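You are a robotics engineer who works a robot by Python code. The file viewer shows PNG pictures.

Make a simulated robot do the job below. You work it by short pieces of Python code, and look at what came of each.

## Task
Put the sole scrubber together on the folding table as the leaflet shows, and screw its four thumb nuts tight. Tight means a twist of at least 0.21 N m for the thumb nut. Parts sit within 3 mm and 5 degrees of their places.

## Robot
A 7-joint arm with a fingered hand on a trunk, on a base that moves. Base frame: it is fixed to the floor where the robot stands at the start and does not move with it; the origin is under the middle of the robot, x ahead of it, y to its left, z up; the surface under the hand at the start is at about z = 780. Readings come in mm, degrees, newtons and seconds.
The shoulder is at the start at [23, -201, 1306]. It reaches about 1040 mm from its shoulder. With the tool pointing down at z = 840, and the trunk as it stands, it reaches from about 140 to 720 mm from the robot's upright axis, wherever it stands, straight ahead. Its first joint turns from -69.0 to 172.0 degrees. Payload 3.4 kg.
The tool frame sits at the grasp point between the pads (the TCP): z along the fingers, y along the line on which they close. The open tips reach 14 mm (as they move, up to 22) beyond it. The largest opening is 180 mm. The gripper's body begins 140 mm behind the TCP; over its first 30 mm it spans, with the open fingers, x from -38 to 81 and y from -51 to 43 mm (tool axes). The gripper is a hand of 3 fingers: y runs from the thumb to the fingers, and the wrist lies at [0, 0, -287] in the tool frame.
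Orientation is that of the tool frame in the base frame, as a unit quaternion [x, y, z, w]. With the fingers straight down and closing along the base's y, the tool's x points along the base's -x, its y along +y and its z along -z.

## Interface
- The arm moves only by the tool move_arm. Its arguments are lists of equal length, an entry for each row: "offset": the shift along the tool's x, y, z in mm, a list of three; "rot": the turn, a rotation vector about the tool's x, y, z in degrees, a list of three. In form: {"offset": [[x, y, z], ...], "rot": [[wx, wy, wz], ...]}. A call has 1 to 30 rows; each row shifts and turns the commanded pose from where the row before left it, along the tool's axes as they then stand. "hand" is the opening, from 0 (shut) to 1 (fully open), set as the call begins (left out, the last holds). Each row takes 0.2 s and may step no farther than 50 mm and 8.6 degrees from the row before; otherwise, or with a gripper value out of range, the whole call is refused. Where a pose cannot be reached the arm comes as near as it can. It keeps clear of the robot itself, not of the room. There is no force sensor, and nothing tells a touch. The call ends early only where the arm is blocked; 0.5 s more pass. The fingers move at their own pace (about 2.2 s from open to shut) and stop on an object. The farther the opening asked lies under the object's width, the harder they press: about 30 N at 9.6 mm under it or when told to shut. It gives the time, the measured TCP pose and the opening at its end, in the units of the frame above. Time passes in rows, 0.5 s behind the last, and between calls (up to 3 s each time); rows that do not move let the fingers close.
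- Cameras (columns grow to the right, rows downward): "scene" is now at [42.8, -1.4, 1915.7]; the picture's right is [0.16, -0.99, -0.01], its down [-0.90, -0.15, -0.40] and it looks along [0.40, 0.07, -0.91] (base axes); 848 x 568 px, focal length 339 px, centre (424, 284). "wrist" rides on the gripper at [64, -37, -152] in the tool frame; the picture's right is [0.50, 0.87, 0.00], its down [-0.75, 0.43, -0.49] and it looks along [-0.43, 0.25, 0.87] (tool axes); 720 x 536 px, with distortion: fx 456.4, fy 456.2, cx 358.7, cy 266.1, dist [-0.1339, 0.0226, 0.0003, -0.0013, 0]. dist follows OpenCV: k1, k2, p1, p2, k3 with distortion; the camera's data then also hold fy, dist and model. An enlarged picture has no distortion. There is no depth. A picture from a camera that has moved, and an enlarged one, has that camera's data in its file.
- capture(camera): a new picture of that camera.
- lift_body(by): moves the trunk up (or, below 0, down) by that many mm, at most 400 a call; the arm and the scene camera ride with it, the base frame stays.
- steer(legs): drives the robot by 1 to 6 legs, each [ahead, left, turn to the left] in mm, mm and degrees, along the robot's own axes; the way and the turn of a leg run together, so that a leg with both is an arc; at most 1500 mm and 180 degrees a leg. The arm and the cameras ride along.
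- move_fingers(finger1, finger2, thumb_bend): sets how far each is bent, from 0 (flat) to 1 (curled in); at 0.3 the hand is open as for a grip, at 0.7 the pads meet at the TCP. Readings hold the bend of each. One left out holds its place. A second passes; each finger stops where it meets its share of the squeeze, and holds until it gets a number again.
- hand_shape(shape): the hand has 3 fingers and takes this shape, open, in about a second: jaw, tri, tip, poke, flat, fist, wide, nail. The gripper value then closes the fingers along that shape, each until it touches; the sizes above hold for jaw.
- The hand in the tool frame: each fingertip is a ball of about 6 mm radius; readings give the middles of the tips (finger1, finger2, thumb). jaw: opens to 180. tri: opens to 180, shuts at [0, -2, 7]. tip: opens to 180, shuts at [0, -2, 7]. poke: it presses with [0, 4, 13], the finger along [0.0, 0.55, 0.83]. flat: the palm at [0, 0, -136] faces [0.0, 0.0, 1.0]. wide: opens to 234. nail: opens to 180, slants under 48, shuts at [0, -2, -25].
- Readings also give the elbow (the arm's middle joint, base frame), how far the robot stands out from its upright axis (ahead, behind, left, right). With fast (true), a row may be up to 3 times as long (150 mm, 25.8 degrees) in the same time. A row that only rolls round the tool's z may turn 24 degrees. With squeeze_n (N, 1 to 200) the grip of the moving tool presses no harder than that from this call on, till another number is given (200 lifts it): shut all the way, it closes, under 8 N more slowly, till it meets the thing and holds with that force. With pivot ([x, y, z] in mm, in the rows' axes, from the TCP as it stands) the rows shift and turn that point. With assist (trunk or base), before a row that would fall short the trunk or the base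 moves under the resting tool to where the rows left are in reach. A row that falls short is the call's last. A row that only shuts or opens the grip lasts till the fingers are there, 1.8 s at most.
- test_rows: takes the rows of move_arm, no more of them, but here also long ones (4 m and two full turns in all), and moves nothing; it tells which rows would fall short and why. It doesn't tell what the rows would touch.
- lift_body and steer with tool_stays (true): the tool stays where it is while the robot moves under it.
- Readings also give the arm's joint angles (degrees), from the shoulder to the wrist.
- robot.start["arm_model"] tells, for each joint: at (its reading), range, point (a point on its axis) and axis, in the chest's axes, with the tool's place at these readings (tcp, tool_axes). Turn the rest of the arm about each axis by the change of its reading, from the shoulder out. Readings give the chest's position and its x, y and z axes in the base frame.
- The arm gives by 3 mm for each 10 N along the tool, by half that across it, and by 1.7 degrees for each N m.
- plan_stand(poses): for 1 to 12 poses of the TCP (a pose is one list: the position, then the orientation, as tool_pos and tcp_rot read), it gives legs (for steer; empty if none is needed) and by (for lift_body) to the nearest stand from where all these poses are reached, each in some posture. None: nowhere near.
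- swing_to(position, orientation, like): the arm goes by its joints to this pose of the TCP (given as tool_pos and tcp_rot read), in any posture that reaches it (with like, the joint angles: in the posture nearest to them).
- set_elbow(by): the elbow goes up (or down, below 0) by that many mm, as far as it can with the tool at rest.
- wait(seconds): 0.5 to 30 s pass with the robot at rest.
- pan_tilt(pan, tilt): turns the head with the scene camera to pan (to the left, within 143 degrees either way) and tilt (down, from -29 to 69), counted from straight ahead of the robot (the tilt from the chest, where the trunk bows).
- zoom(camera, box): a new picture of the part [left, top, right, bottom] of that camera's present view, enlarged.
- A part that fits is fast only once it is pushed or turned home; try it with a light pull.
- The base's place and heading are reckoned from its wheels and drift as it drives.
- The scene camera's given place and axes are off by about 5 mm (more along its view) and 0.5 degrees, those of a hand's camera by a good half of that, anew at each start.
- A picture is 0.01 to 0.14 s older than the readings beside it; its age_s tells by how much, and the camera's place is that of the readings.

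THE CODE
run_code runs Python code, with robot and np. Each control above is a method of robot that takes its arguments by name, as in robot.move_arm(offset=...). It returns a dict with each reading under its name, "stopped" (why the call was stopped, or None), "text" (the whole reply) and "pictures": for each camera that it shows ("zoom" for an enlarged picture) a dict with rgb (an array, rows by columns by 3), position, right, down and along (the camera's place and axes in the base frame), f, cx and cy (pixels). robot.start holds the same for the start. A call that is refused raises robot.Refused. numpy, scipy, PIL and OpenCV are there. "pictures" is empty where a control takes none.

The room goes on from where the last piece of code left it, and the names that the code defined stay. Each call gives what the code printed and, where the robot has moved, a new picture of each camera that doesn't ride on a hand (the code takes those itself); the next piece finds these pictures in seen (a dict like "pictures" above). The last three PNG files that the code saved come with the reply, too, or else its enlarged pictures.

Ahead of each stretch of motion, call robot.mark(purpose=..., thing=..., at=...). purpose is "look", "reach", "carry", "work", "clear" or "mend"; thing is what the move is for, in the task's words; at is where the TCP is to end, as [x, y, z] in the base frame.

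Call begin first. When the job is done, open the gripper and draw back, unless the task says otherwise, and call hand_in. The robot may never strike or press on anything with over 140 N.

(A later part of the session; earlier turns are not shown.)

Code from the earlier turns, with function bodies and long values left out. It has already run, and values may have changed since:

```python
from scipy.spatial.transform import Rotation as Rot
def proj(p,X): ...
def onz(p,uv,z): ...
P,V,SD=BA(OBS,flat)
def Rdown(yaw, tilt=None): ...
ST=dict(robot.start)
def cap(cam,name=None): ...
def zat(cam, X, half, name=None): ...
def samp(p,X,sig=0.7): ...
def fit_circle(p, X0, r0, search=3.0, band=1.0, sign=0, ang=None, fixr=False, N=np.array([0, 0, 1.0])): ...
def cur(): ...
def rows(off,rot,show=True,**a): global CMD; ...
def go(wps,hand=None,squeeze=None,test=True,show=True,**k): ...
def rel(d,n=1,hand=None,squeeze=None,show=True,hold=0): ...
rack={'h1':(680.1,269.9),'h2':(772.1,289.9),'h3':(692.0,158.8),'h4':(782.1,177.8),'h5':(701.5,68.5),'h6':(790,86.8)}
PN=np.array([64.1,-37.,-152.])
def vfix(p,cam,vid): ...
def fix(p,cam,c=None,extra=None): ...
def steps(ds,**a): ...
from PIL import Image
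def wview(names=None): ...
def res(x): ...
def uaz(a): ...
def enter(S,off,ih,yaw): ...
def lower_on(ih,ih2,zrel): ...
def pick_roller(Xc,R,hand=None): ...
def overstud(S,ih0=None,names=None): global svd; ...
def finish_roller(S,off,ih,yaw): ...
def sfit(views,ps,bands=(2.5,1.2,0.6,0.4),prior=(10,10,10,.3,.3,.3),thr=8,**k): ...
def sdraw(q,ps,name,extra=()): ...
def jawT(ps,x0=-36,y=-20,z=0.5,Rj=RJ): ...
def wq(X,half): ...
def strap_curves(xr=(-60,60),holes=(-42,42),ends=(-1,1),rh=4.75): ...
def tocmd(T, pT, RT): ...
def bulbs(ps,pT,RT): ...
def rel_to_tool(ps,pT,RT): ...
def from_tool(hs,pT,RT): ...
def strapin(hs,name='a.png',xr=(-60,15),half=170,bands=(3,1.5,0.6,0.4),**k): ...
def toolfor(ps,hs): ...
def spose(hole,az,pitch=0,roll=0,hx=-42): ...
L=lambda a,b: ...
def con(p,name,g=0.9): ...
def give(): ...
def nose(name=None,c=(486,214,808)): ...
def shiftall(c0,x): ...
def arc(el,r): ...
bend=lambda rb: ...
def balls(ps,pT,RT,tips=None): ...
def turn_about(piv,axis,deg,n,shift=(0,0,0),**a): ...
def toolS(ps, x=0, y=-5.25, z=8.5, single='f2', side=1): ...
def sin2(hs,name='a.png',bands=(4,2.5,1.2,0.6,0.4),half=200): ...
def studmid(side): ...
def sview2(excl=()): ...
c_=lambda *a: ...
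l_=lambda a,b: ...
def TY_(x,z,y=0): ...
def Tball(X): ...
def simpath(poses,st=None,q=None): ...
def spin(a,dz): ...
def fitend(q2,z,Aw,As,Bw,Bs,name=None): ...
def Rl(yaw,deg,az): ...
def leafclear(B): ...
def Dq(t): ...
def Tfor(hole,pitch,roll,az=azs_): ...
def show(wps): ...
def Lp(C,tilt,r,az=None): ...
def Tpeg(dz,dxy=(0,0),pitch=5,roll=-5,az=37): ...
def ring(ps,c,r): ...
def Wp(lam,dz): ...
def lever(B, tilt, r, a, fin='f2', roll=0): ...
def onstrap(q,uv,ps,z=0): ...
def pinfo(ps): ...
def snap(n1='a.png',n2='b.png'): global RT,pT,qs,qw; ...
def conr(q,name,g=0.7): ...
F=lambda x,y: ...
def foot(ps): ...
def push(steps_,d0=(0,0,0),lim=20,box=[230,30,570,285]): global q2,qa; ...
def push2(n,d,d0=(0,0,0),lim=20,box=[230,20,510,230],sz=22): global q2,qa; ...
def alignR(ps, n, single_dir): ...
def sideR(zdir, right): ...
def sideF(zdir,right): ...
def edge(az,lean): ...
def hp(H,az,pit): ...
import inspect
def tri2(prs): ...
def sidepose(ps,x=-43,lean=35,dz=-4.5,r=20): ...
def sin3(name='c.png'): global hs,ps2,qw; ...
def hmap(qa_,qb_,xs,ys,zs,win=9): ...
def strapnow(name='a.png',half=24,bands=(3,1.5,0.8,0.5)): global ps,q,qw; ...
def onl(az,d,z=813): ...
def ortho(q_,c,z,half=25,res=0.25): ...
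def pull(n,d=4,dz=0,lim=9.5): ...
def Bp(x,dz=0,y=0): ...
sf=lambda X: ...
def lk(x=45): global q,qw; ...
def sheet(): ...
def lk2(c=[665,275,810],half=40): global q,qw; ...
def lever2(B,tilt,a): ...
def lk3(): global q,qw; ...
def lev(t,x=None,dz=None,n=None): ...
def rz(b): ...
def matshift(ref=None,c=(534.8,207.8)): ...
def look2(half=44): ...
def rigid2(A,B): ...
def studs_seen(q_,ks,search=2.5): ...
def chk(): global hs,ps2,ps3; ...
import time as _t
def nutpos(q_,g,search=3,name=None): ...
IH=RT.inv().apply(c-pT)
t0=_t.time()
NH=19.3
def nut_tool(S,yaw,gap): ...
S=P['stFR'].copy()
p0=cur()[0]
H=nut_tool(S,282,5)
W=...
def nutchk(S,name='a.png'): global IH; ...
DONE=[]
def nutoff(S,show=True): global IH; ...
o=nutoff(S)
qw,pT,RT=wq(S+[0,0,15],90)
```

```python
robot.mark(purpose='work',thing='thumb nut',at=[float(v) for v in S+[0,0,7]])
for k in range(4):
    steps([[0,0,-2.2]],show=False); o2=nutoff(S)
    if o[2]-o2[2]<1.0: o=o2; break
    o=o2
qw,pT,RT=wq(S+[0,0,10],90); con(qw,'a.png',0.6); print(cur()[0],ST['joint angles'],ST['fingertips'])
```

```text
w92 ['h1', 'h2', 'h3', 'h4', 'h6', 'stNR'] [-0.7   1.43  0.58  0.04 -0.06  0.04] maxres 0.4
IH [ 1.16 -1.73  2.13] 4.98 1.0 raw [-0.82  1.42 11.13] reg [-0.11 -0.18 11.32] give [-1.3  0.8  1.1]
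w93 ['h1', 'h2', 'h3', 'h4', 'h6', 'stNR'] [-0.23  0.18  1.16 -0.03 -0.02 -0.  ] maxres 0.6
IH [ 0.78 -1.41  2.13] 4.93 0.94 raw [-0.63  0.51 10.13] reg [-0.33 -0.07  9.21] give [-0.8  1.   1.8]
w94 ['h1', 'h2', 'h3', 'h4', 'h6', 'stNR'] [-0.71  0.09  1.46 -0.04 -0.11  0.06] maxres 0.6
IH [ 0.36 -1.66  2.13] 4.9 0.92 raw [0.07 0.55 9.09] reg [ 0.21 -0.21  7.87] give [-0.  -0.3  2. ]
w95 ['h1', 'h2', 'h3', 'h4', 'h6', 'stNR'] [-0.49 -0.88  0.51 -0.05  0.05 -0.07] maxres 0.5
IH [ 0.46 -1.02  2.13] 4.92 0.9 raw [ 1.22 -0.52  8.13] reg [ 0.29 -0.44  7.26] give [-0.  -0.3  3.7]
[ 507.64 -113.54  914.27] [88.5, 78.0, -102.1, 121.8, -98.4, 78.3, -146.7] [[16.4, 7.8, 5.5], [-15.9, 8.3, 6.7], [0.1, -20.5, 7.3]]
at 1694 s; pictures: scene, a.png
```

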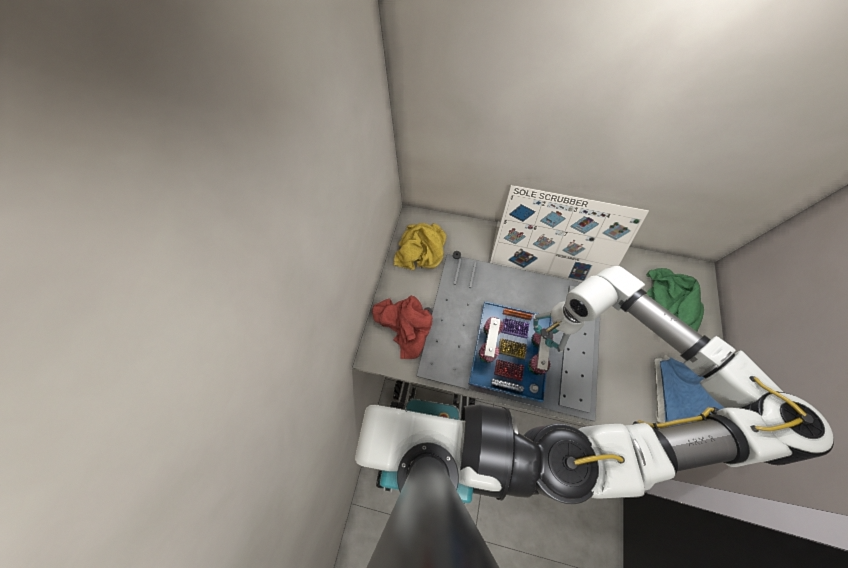

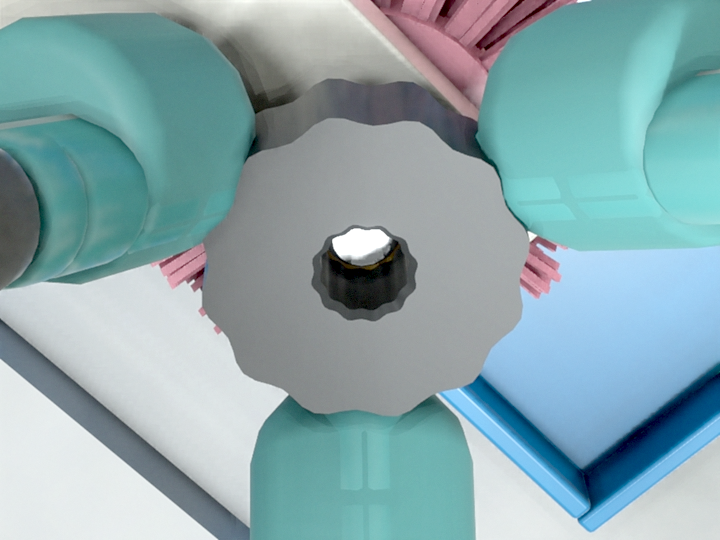

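```python
t0=_t.time()
def roll(deg,dz=0,c=(0,0),step=24,pre=0,**a):
    # deg>0: clockwise seen from above (about the tool's z), about the point c of the tool's xy plane
    n=int(np.ceil(abs(deg)/step)); w=deg/n; c3=np.array([c[0],c[1],0.]); o=c3-Rot.from_euler('z',w,degrees=True).apply(c3)+[0,0,dz/n]
    if np.abs(o).max()>1e-6: a['fast']=True
    return rows([[0,0,0]]*pre+[o]*n,[[0,0,0]]*pre+[[0,0,w]]*n,False,**a)
def twist(): return float(np.degrees((cur()[1].inv()*Rot.from_quat(ST['tcp_rot'])).as_rotvec())[2])
NIM=[]
def nutstate(tag=''):
    pT,RT=np.array(ST['tool_pos']),Rot.from_quat(ST['tcp_rot'])
    zw=zat('wrist',pT+RT.apply(IH),70); q_=fix(zw,'wrist'); pT=np.array(zw['position'])-RT.apply(PN); c,r_,fr=nutpos(q_,pT+RT.apply(IH),3)
    # phase of the 12 lobes of the top hole, in the tool frame
    a=np.linspace(0,2*np.pi,144,endpoint=False); U=RT.apply(np.stack([np.cos(a),np.sin(a),0*a],1)); q_['_f']=q_['rgb'].astype(np.float32)
    I=sum(samp(q_,c+U*(r_+d)).sum(1) for d in (-0.15,0,0.15)); ph=np.degrees(np.angle(np.sum((I-I.mean())*np.exp(12j*a))))/12
    print(tag,'q7',ST['joint angles'][6],'twist',round(twist(),2),'give',give().round(1),'z',ST['tool_pos'][2],'ih',RT.inv().apply(c-pT)[:2].round(1),'r',round(r_,2),'lobes',round(ph,1),ST['fingertips'])
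    NIM.append(np.clip(255*(zw['rgb'][::2,::2]/255.)**0.6,0,255).astype(np.uint8)); return ph
def nsheet():
    ims=NIM[-6:]
    while len(ims)<6: ims.append(ims[0]*0)
    Image.fromarray(np.vstack([np.hstack(ims[:3]),np.hstack(ims[3:6])])).save('w.png'); NIM.clear()
nutstate('start')
for k in range(3):
    roll(104,0.36,IH[:2]); nutstate(k)
nsheet(); print('wall',_t.time()-t0)
```

```text
start q7 -146.7 twist 0.23 give [-0.  -0.3  3.7] z 918.0 ih [ 0.4 -1. ] r 4.92 lobes 0.3 [[16.4, 7.8, 5.5], [-15.9, 8.3, 6.7], [0.1, -20.5, 7.3]]
0 q7 -42.9 twist -0.17 give [-1.   1.4  2.7] z 916.6 ih [ 0.2 -0.9] r 4.93 lobes 4.3 [[15.9, 8.8, 6.1], [-16.0, 9.2, 6.0], [-0.1, -19.3, 5.9]]
1 q7 61.1 twist -0.06 give [-1.6 -0.3  3.5] z 917.0 ih [ 0.3 -1. ] r 4.93 lobes 2.1 [[16.8, 8.0, 6.0], [-16.0, 9.2, 6.0], [-0.1, -19.3, 5.9]]
2 q7 165.1 twist -0.45 give [0.1 0.4 3.3] z 916.5 ih [ 0.7 -1.4] r 4.92 lobes -1.3 [[17.0, 7.9, 5.7], [-16.5, 6.3, 5.4], [-0.1, -19.3, 5.9]]
wall 29.365986108779907
at 1699 s; pictures: scene, w.png
```

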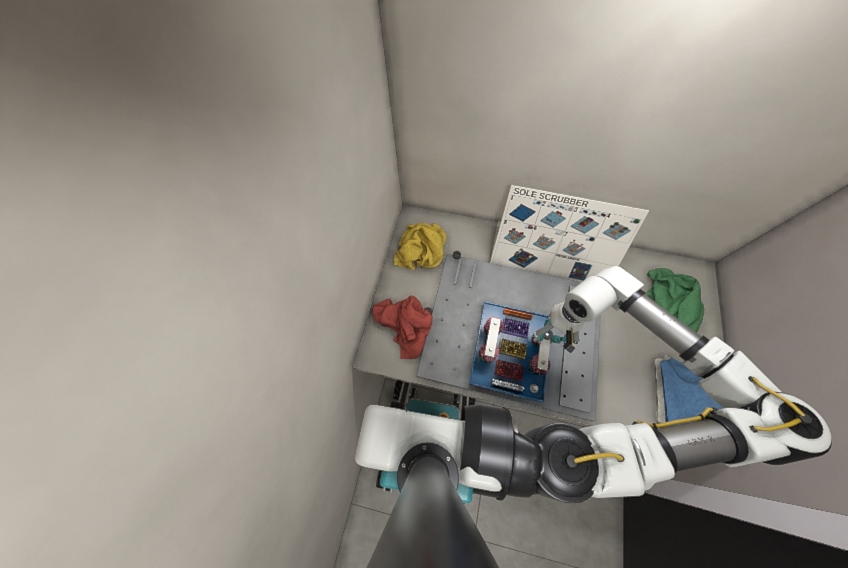

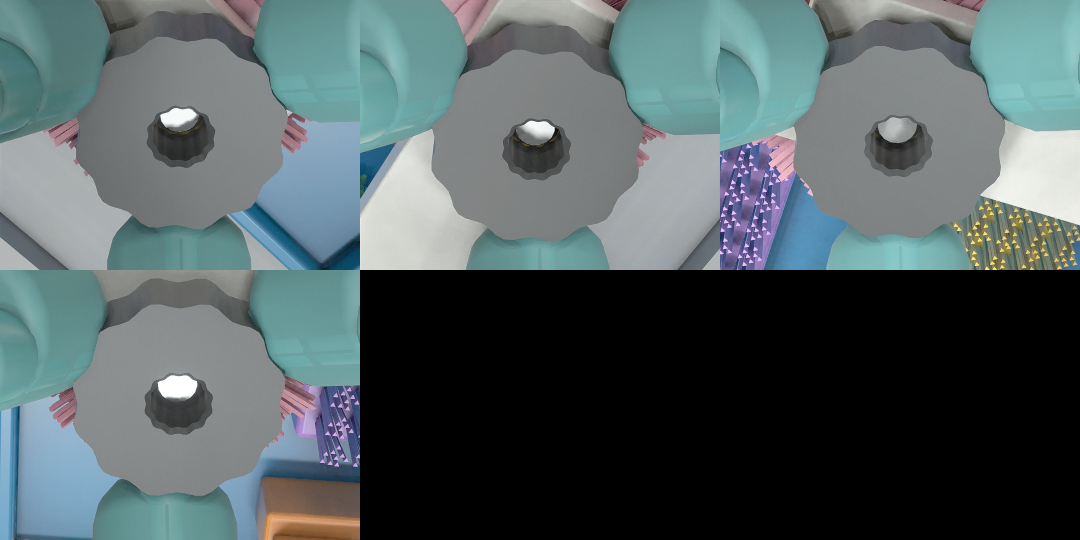

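```python
t0=_t.time(); C0=np.array([0.7,-1.4])
def back(deg=None):
    deg=deg or ST['joint angles'][6]+165
    roll(-deg,0,C0,pre=1,hand=0.26)
def fwd(deg,hand=None,sq=None,pitch=1.25):
    a={}
    if hand is not None: a['hand']=hand
    if sq is not None: a['squeeze_n']=sq
    roll(deg,pitch*deg/360,C0,pre=2 if hand is not None else 0,**a)
    print('q7',ST['joint angles'][6],'twist',round(twist(),2),'give',give().round(1),'z',ST['tool_pos'][2],ST['bend'],ST['fingertips'])
back(); print('free twist',twist(),give(),_t.time()-t0)
fwd(166,0.08,15); nutstate(); fwd(166); nutstate(); nsheet(); print('wall', _t.time()-t0)
```

```text
free twist -0.0550259869479306 [-0.51  0.01  1.61] 4.660172700881958
q7 0.9 twist -0.36 give [-0.2  1.6  0.6] z 913.2 [0.64, 0.65, 0.63] [[16.9, 9.8, 6.9], [-15.5, 8.9, 6.2], [0.0, -20.3, 6.2]]
 q7 0.9 twist -0.36 give [-0.2  1.6  0.6] z 913.2 ih [-0.9 -0.3] r 5.02 lobes -4.5 [[16.9, 9.8, 6.9], [-15.5, 8.9, 6.2], [0.0, -20.3, 6.2]]
q7 166.6 twist -0.21 give [-0.5  0.6 -1.3] z 910.7 [0.64, 0.65, 0.63] [[16.7, 9.0, 7.0], [-15.5, 8.9, 6.2], [0.0, -20.3, 6.2]]
 q7 166.6 twist -0.21 give [-0.5  0.6 -1.3] z 910.7 ih [-0.9 -0.1] r 5.03 lobes -3.5 [[16.7, 9.0, 7.0], [-15.5, 8.9, 6.2], [0.0, -20.3, 6.2]]
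wall 23.625101327896118
at 1708 s; pictures: scene, w.png
```

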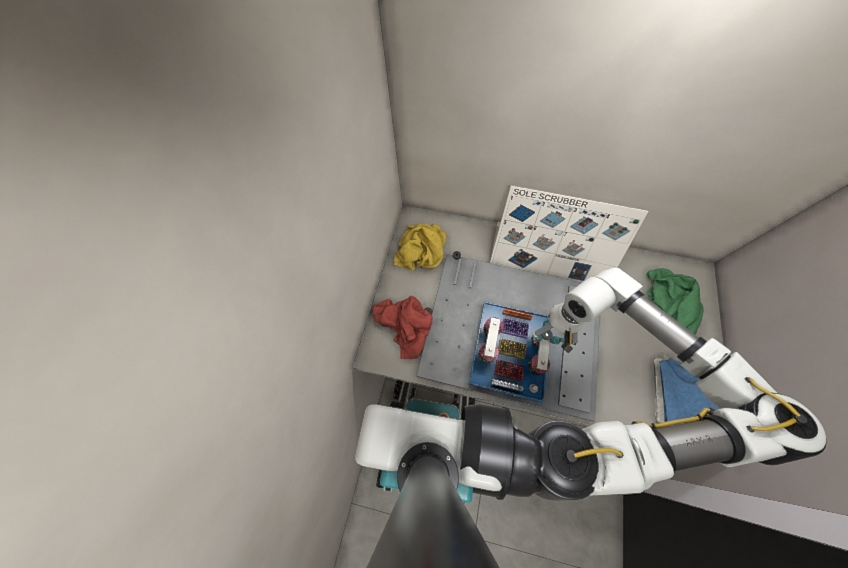

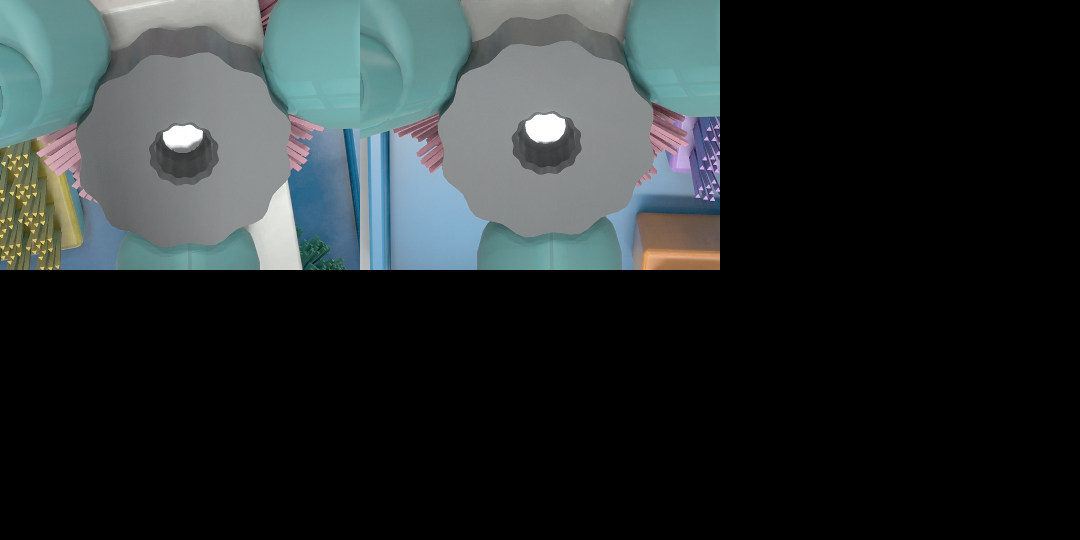

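```python
t0=_t.time(); C0=np.array([0.3,-1.0])
roll(-(ST['joint angles'][6]+165),-2.5,C0,pre=1,hand=0.26); tw0=twist(); print('free',tw0,give())
fwd(110,0.08,15); nutstate()
for k in range(2):
    if twist()<-0.7: break
    fwd(110); nutstate()
nsheet(); print('wall', _t.time()-t0)
```

```text
free 0.05624971110821793 [-1.42 -0.35  0.26]
q7 -54.9 twist -0.28 give [-0.3  1.6  0.7] z 914.9 [0.65, 0.65, 0.62] [[16.2, 9.0, 5.8], [-16.4, 8.4, 5.9], [0.3, -19.8, 5.6]]
 q7 -54.9 twist -0.28 give [-0.3  1.6  0.7] z 914.9 ih [-0.9 -0.6] r 4.94 lobes -3.8 [[16.2, 9.0, 5.8], [-16.4, 8.4, 5.9], [0.3, -19.8, 5.6]]
q7 55.5 twist -0.16 give [ 0.1  0.5 -0.3] z 913.5 [0.65, 0.65, 0.63] [[16.2, 9.0, 5.8], [-16.4, 8.4, 5.9], [0.3, -19.8, 5.6]]
 q7 55.5 twist -0.16 give [ 0.1  0.5 -0.3] z 913.5 ih [-0.6 -0.3] r 4.94 lobes -4.1 [[16.2, 9.0, 5.8], [-16.4, 8.4, 5.9], [0.3, -19.8, 5.6]]
q7 165.5 twist -0.28 give [-1.1  1.3  0.2] z 913.6 [0.65, 0.65, 0.62] [[16.2, 9.0, 5.8], [-16.4, 8.4, 5.9], [0.3, -19.8, 5.6]]
 q7 165.5 twist -0.28 give [-1.1  1.3  0.2] z 913.6 ih [-0.6 -0.5] r 4.98 lobes -4.4 [[16.2, 9.0, 5.8], [-16.4, 8.4, 5.9], [0.3, -19.8, 5.6]]
wall 27.970680952072144
at 1719 s; pictures: scene, w.png
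```

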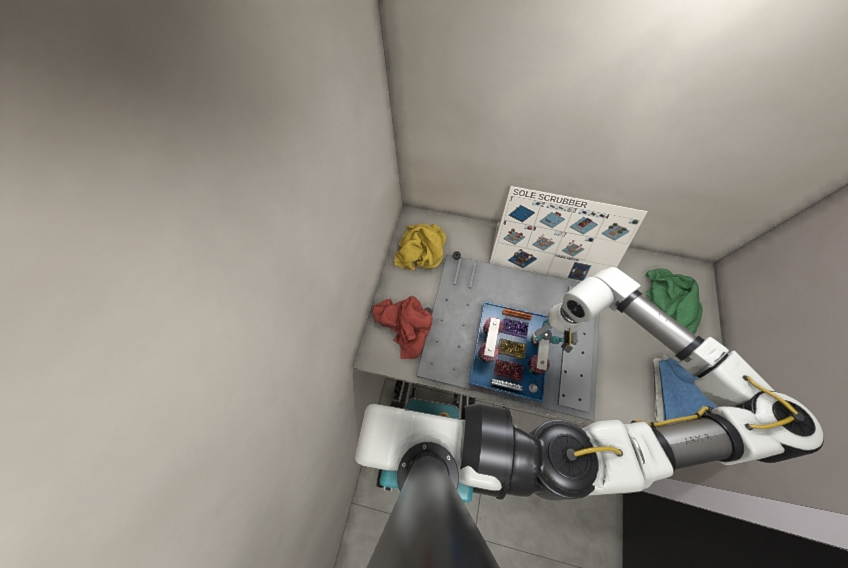

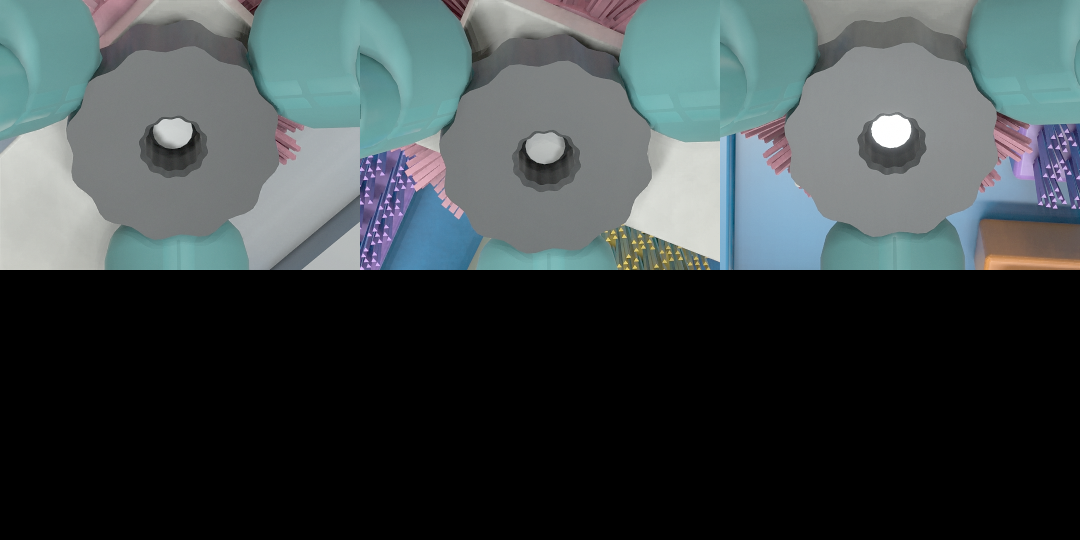

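```python
t0=_t.time(); C0=np.array([0,-0.7])
roll(-(ST['joint angles'][6]+165),-0.5,C0,pre=1,hand=0.26); tw0=twist(); print('free',tw0,give())
fwd(66,0.08,15); ph0=nutstate()
for k in range(4):
    if twist()<-0.7: break
    fwd(66); ph=nutstate()
    if abs((ph-ph0+15)%30-15)>5: break
nsheet(); print('wall', _t.time()-t0)
```

```text
free -0.3102368887643668 [-0.92  2.22  0.11]
q7 -99.2 twist -0.21 give [-2.3 -0.3 -1.1] z 912.6 [0.65, 0.65, 0.63] [[15.4, 9.3, 5.7], [-15.9, 9.6, 5.9], [0.4, -18.4, 6.3]]
 q7 -99.2 twist -0.21 give [-2.3 -0.3 -1.1] z 912.6 ih [-0. -0.] r 4.96 lobes -6.2 [[15.4, 9.3, 5.7], [-15.9, 9.6, 5.9], [0.4, -18.4, 6.3]]
q7 -32.9 twist -0.09 give [-2.2  1.4 -0.3] z 913.1 [0.65, 0.65, 0.63] [[15.4, 9.3, 5.7], [-15.9, 9.6, 5.9], [0.4, -18.4, 6.3]]
 q7 -32.9 twist -0.09 give [-2.2  1.4 -0.3] z 913.1 ih [0.  0.1] r 4.96 lobes -6.5 [[15.4, 9.3, 5.7], [-15.9, 9.6, 5.9], [0.4, -18.4, 6.3]]
q7 33.0 twist 0.11 give [-2.4  1.6 -1.1] z 912.1 [0.65, 0.65, 0.63] [[16.9, 9.8, 6.1], [-15.5, 8.9, 6.4], [0.4, -18.4, 6.3]]
 q7 33.0 twist 0.11 give [-2.4  1.6 -1.1] z 912.1 ih [ 0.5 -0.4] r 4.94 lobes -7.9 [[16.9, 9.8, 6.1], [-15.5, 8.9, 6.4], [0.4, -18.4, 6.3]]
q7 98.8 twist -0.42 give [-0.2  2.3  0.9] z 913.9 [0.64, 0.65, 0.63] [[16.9, 9.8, 6.1], [-14.4, 10.3, 5.4], [0.4, -18.4, 6.3]]
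 q7 98.8 twist -0.42 give [-0.2  2.3  0.9] z 913.9 ih [ 1.1 -0.1] r 4.93 lobes -8.8 [[16.9, 9.8, 6.1], [-14.4, 10.3, 5.4], [0.4, -18.4, 6.3]]
q7 164.6 twist -0.25 give [ 0.3  1.8 -0.9] z 911.8 [0.65, 0.65, 0.63] [[16.9, 9.8, 6.1], [-16.4, 8.7, 6.2], [-0.3, -19.8, 5.7]]
 q7 164.6 twist -0.25 give [ 0.3  1.8 -0.9] z 911.8 ih [-0.2 -0.6] r 4.93 lobes -6.3 [[16.9, 9.8, 6.1], [-16.4, 8.7, 6.2], [-0.3, -19.8, 5.7]]
wall 36.28636932373047
at 1730 s; pictures: scene, w.png
```

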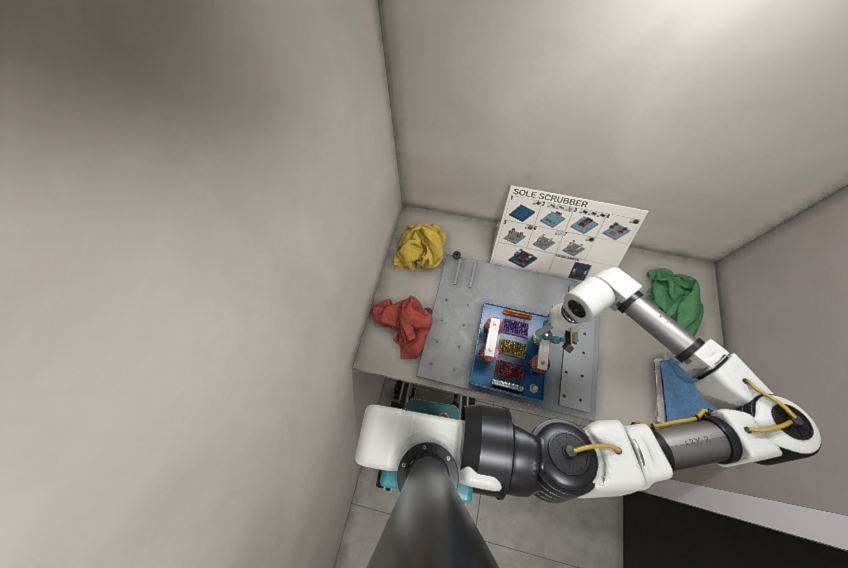

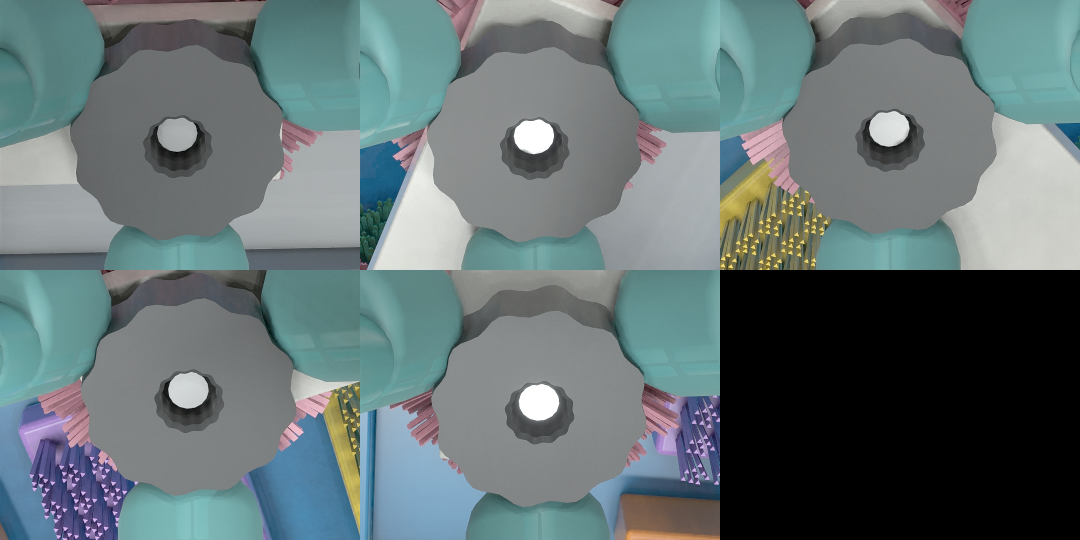

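```python
t0=_t.time(); C0=np.array([0.0,-0.4])
def nutstate(tag=''):
    pT,RT=np.array(ST['tool_pos']),Rot.from_quat(ST['tcp_rot'])
    zw=robot.zoom(camera='wrist',box=[295,172,435,276])['pictures']['zoom']; q_=fix(zw,'wrist'); pT=np.array(zw['position'])-RT.apply(PN); g=pT+RT.apply([0,-0.5,0.5])
    c,r_,e,fr=fit_circle(q_,g,5.0,2.1,band=0.8)
    a=np.linspace(0,2*np.pi,144,endpoint=False); U=RT.apply(np.stack([np.cos(a),np.sin(a),0*a],1)); q_['_f']=q_['rgb'].astype(np.float32)
    I=sum(samp(q_,c+U*(r_+d)).sum(1) for d in (-0.15,0,0.15)); ph=np.degrees(np.angle(np.sum((I-I.mean())*np.exp(12j*a))))/12
    u=RT.apply([0.866,-0.5,0]); v=c-np.array(q_['position']); tn=np.hypot(*v[:2])/abs(v[2])
    # near edge of the bright tip, along the line of sight
    ss=np.arange(-4.4,4.4,0.05); pr=samp(q_,c+ss[:,None]*u).sum(1); G=pr[4:]-pr[:-4]; e_=ss[2:-2][G.argmax()]; dep=(e_+2.95)/tn
    print(tag,'q7',ST['joint angles'][6],'twist',round(twist(),2),'give',give().round(1),'z',ST['tool_pos'][2],'ih',RT.inv().apply(c-pT)[:2].round(1),'lobes',round(ph,1),'depth',round(dep,2),'tips az',[round(float(np.degrees(np.arctan2(t[1],t[0]))),0) for t in ST['fingertips']])
    NIM.append(np.clip(255*(zw['rgb'][::2,::2]/255.)**0.6,0,255).astype(np.uint8)); return ph,dep
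def fwd(deg,hand=None,sq=None,pitch=1.25):
    a={}
    if hand is not None: a['hand']=hand
    if sq is not None: a['squeeze_n']=sq
    roll(deg,pitch*deg/360,C0,pre=2 if hand is not None else 0,**a)
nutstate()
roll(-(ST['joint angles'][6]+165),0,C0,pre=1,hand=0.26)
fwd(104,0.08,15); ph0,d0=nutstate()
for k in range(2):
    if twist()<-0.7: break
    fwd(104); ph,d1=nutstate()
    if abs((ph-ph0+15)%30-15)>5: break
nsheet(); print('wall', _t.time()-t0)
```

```text
q7 164.6 twist -0.25 give [ 0.3  1.8 -0.9] z 911.8 ih [ 0.5 -1. ] lobes -6.1 depth 4.32 tips az [30.0, 152.0, -91.0]
 q7 -61.1 twist -0.41 give [-2.   1.1 -0.9] z 911.5 ih [-0.7 -0. ] lobes -9.4 depth 4.08 tips az [35.0, 146.0, -90.0]
 q7 42.5 twist -0.71 give [-1.2  1.5 -1.6] z 910.4 ih [ 1.1 -0.4] lobes 10.1 depth 3.93 tips az [21.0, 137.0, -90.0]
wall 18.750084400177002
at 1739 s; pictures: scene, w.png
```

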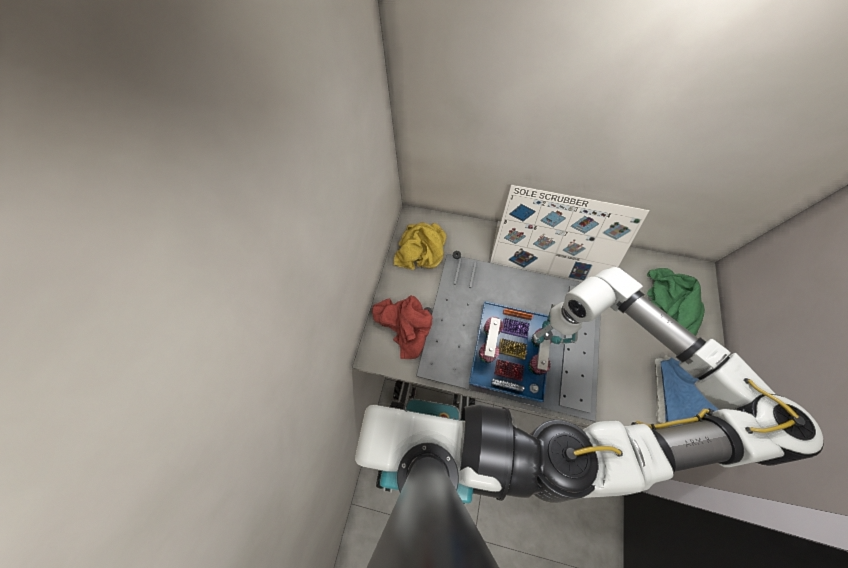

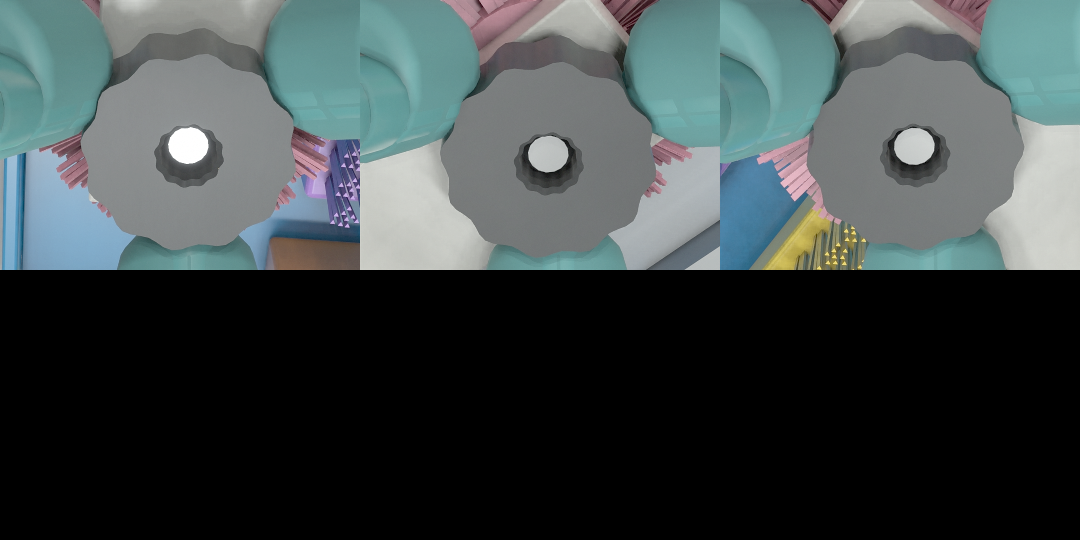

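```python
roll(14,0,C0,pre=1,hand=0.05,squeeze_n=20); nutstate(); tA=twist()
roll(8,0,C0); nutstate(); tB=twist()
rel([0,0,0],2,hand=0.26,show=False); nutstate(); tC=twist(); print('torque',(tC-tA)/1.7,(tC-tB)/1.7)
nsheet()
q=fix(zat('scene',[783,215,800],14),'scene'); con(q,'a.png',0.6)
q2=fix(zat('scene',[563,259,795],14),'scene'); con(q2,'b.png',0.6)
```

```text
q7 56.4 twist -0.75 give [-1.1  1.2 -1.8] z 910.2 ih [ 0.9 -0.6] lobes 11.6 depth 3.95 tips az [24.0, 139.0, -90.0]
 q7 64.4 twist -0.98 give [-0.9  1.3 -1.9] z 910.1 ih [ 0.9 -0.5] lobes 12.3 depth 3.95 tips az [24.0, 143.0, -90.0]
 q7 65.0 twist -0.25 give [-0.1  1.6 -0.2] z 911.8 ih [0.9 1.8] lobes 11.1 depth 3.91 tips az [30.0, 150.0, -91.0]
torque 0.2969853901655625 0.4308628405236564
at 1742 s; pictures: scene, w.png, a.png, b.png
```

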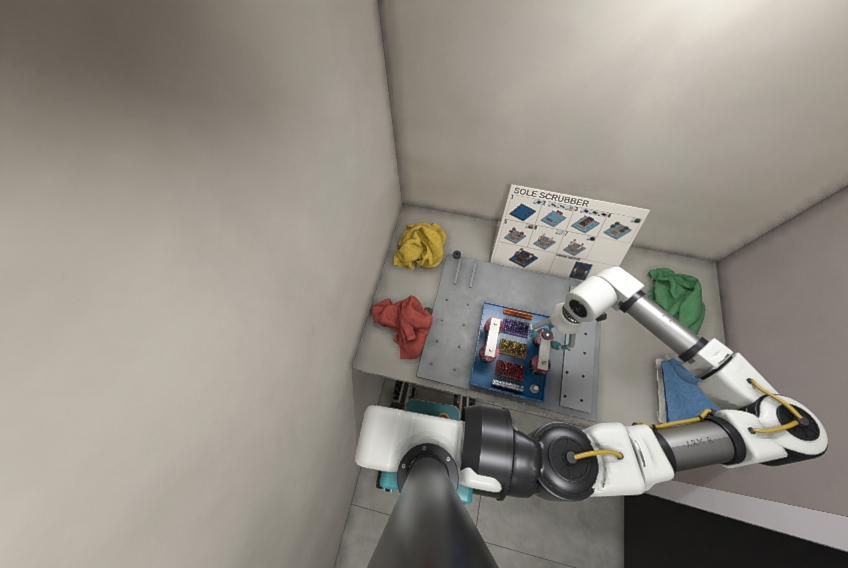

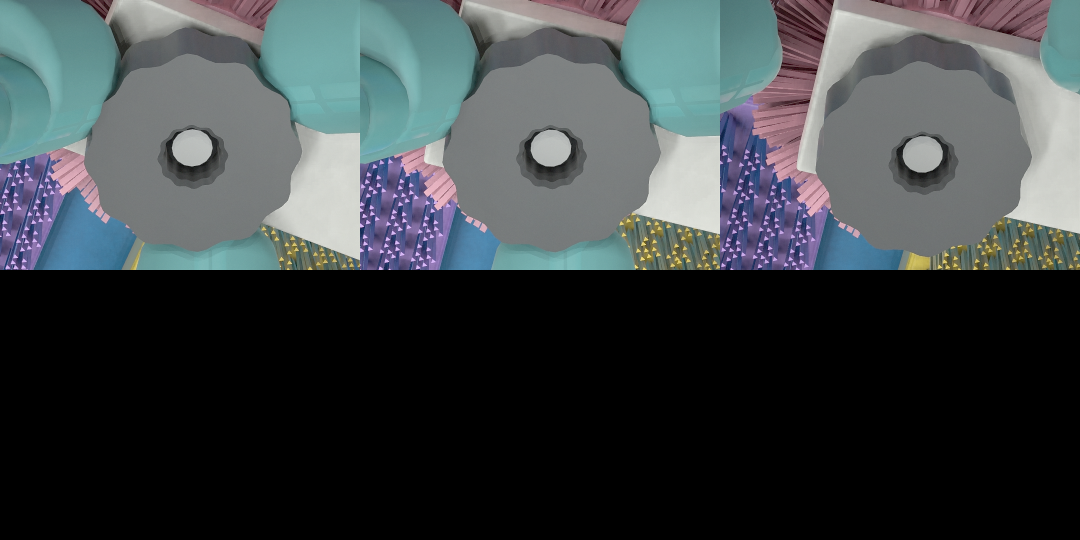

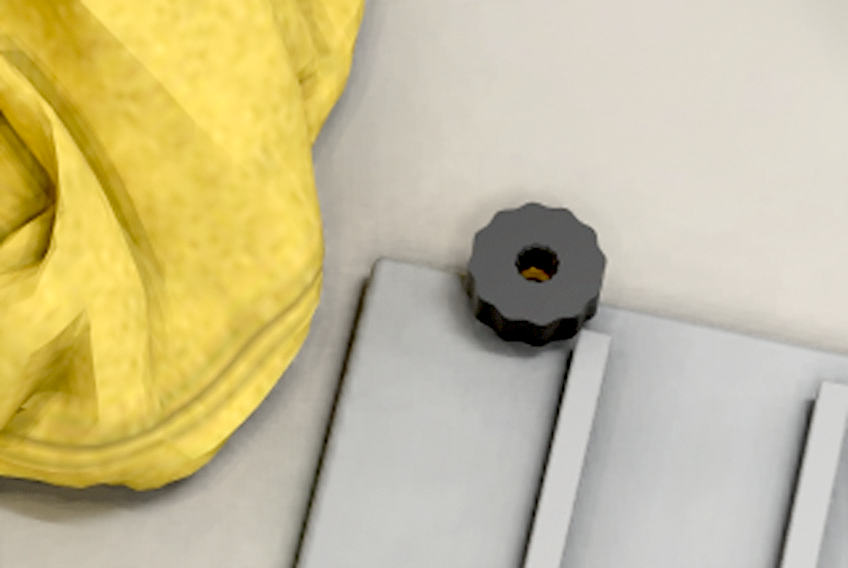

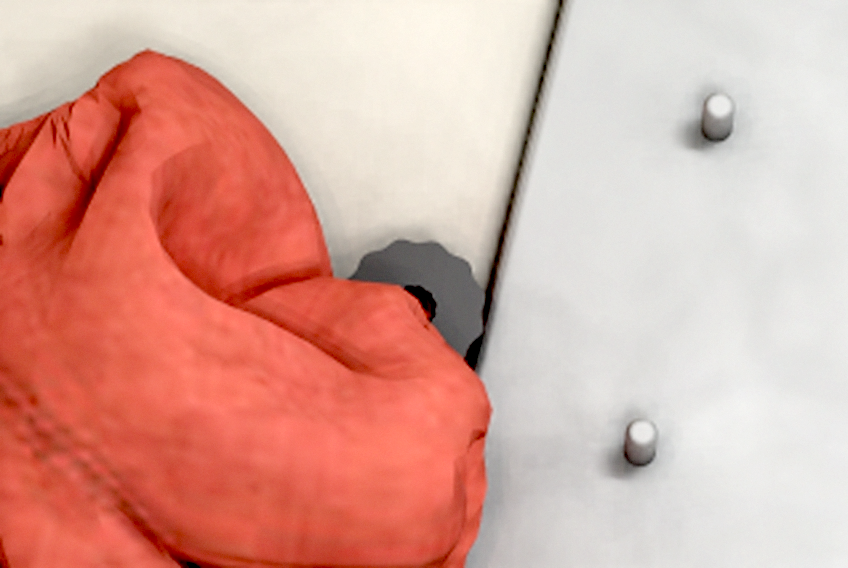

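```python
t0=_t.time(); DONE.append('stFR')
def picknut(g,yaw,via,hand=0.255):
    g=np.array(g,float); robot.mark(purpose='reach',thing='thumb nut',at=[float(v) for v in g])
    go(via+[(g+[0,0,45],Rdown(yaw)),(g+[0,0,17],Rdown(yaw))],v=40,w=8,hand=hand,squeeze=15,blend=22,show=False)
    qw,pT,RT=wq(g,90); c,r_,fr=nutpos(qw,g,5,'a.png'); d=c-pT; print(c.round(1),round(r_,2),round(fr,2),'nut-tcp',d.round(1)); return d,r_,fr
def gripnut(d,ztop):
    global IH
    steps([[d[0],d[1],-4],[0,0,-6],[0,0,d[2]+10+0.8]],show=False); gv=give()
    rel([0,0,0],2,hand=0.08,show=False); print(gv,give(),ST['bend'])
    pT=np.array(ST['tool_pos']); qw,pT,RT=wq(pT,90); c,r_,fr=nutpos(qw,pT*[1,1,0]+[0,0,ztop],3,'b.png'); IH=RT.inv().apply(c-pT); print(round(r_,2),round(fr,2),'in hand',IH.round(2))
g=onz(q,(537,263),808.2); print(g)
robot.mark(purpose='clear',thing='thumb nut',at=[505,-110,960])
p0,R0=cur(); steps([[0,0,14],[0,0,26]],show=False)
d,r_,fr=picknut(g,125,[(np.array([640,60,960.]),Rdown(105))])
if fr>0.8 and abs(r_-4.95)<0.2: gripnut(d,808.2)
print('wall',_t.time()-t0)
```

```text
[788.11 189.9  808.2 ]
[788.4 191.4 808.2] 4.98 0.96 nut-tcp [  1.1  -2.1 -18. ]
[-1.27  2.01 -0.48] [-1.17  1.91 -0.88] [0.65, 0.64, 0.63]
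4.88 0.9 in hand [-0.39 -0.24 -2.39]
wall 13.31584119796753
at 1749 s; pictures: scene, a.png, b.png
```

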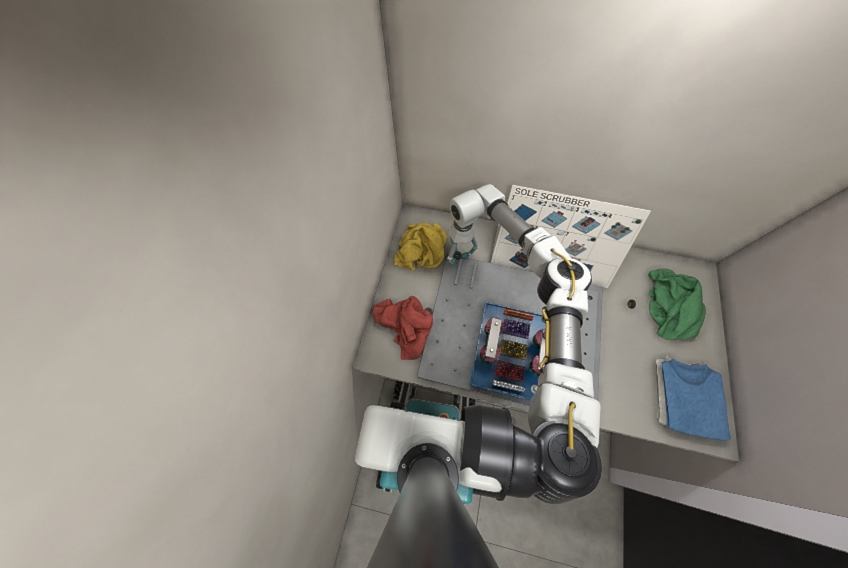

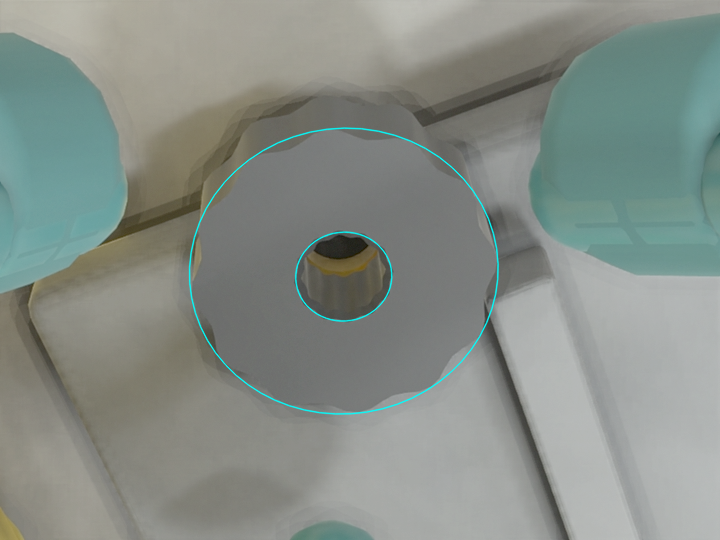

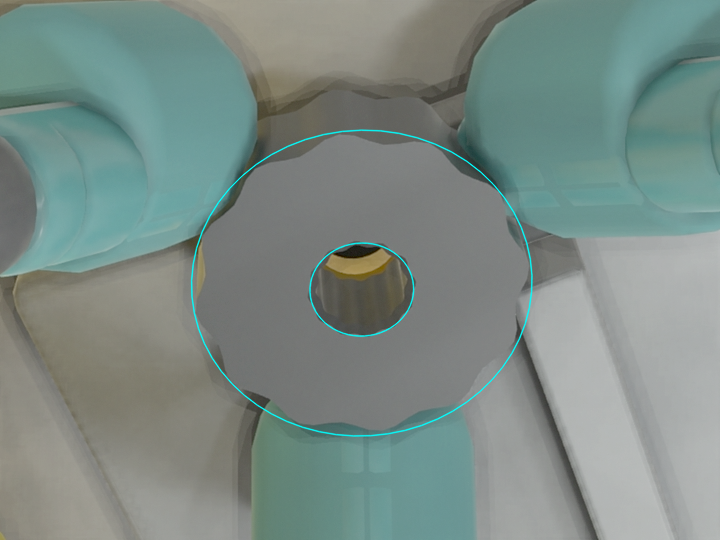

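```python
t0=_t.time(); NH=18.3
IH=IH+np.array([-0.866,0.5,0])*0.47*1.9+[0,0,1.9]; print(IH)
def carry(S,W0,yaw):
    robot.mark(purpose='carry',thing='thumb nut',at=[float(v) for v in S+[0,0,21]])
    H=nut_tool(S,yaw,3); go(W0+[(H[0]+[0,0,16],Rdown(yaw-6)),H],v=36,w=8.2,blend=16,show=False); print(ST['joint angles'])
def slideon(S):
    o=nutoff(S)
    if np.hypot(*o[:2])>0.5 or o[2]-NH>3:
        steps([[-o[0],-o[1],-(o[2]-NH-1.5)]],show=False); o=nutoff(S)
    steps([[-o[0]*0.8,-o[1]*0.8,0],[0,0,-(o[2]-NH)-1.0],[0,0,-2.5],[0,0,-2.5]],show=False); o=nutoff(S)
    qw,pT,RT=wq(S+[0,0,12],90); con(qw,'a.png',0.6); return o
S=P['stNR'].copy(); p0=cur()[0]
carry(S,[(p0+[0,0,45],Rdown(125)),(np.array([700,110,945.]),Rdown(165)),(np.array([500,-60,975.]),Rdown(235))],277)
o=slideon(S); print('wall',_t.time()-t0)
```

```text
[-1.17  0.21 -0.49]
[80.9, 87.0, -94.9, 136.2, -101.3, 80.6, -136.6]
w96 ['h2', 'h3', 'h5', 'h6'] [-0.2   1.29  0.94 -0.01  0.05 -0.2 ] maxres 0.6
IH [-1.45  0.21 -0.49] 4.94 0.99 raw [-0.77  0.54 20.6 ] reg [-0.09 -0.89 20.42] give [-0.7  0.7 -1.2]
w97 ['h2', 'h3', 'h5', 'h6'] [-0.31  0.76  1.02 -0.06  0.02 -0.  ] maxres 0.7
IH [-1.77  0.71 -0.49] 4.97 0.97 raw [-0.27  0.96 20.19] reg [ 0.02 -0.05 19.68] give [-0.9  0.3 -0.9]
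w98 ['h2', 'h3', 'h5', 'h6'] [-0.09  0.6   1.36 -0.06  0.06  0.  ] maxres 0.4
IH [-2.97  0.42 -0.49] 5.01 1.0 raw [-0.41  0.23 13.39] reg [-0.04 -0.74 12.5 ] give [1.2 0.7 0.3]
wall 43.75446271896362
at 1756 s; pictures: scene, a.png
```

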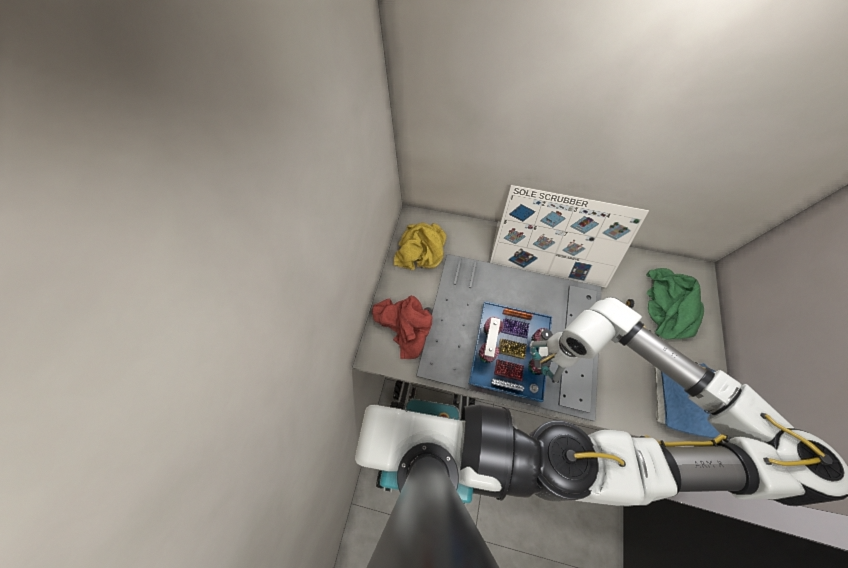

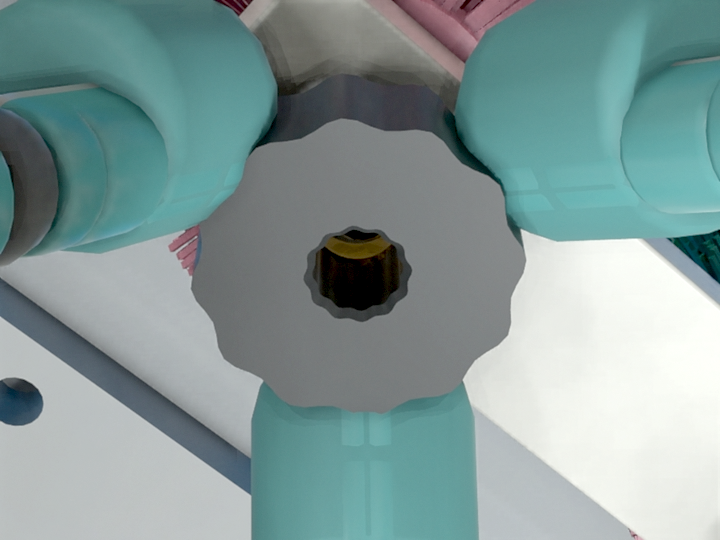

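```python
t0=_t.time()
robot.mark(purpose='work',thing='thumb nut',at=[float(v) for v in S+[0,0,5]])
steps([[0,0,-2.5],[0,0,-2.5]],show=False); ph,dep=nutstate('on')
C0=np.array([-1.5,0.0])
if give()[2]<3.5:
    fwd(165-ST['joint angles'][6]); ph,dep=nutstate('s1')
nsheet(); print('wall',_t.time()-t0)
```

```text
on q7 -136.1 twist -0.06 give [0.4 0.5 1.1] z 917.3 ih [-2.7  0.7] lobes 7.2 depth 11.88 tips az [35.0, 150.0, -90.0]
s1 q7 164.5 twist -0.45 give [ 0.5  0.8 -0.8] z 914.4 ih [-3.3 -0.6] lobes 8.6 depth 9.9 tips az [30.0, 156.0, -90.0]
wall 12.56029987335205
at 1760 s; pictures: scene, w.png
```

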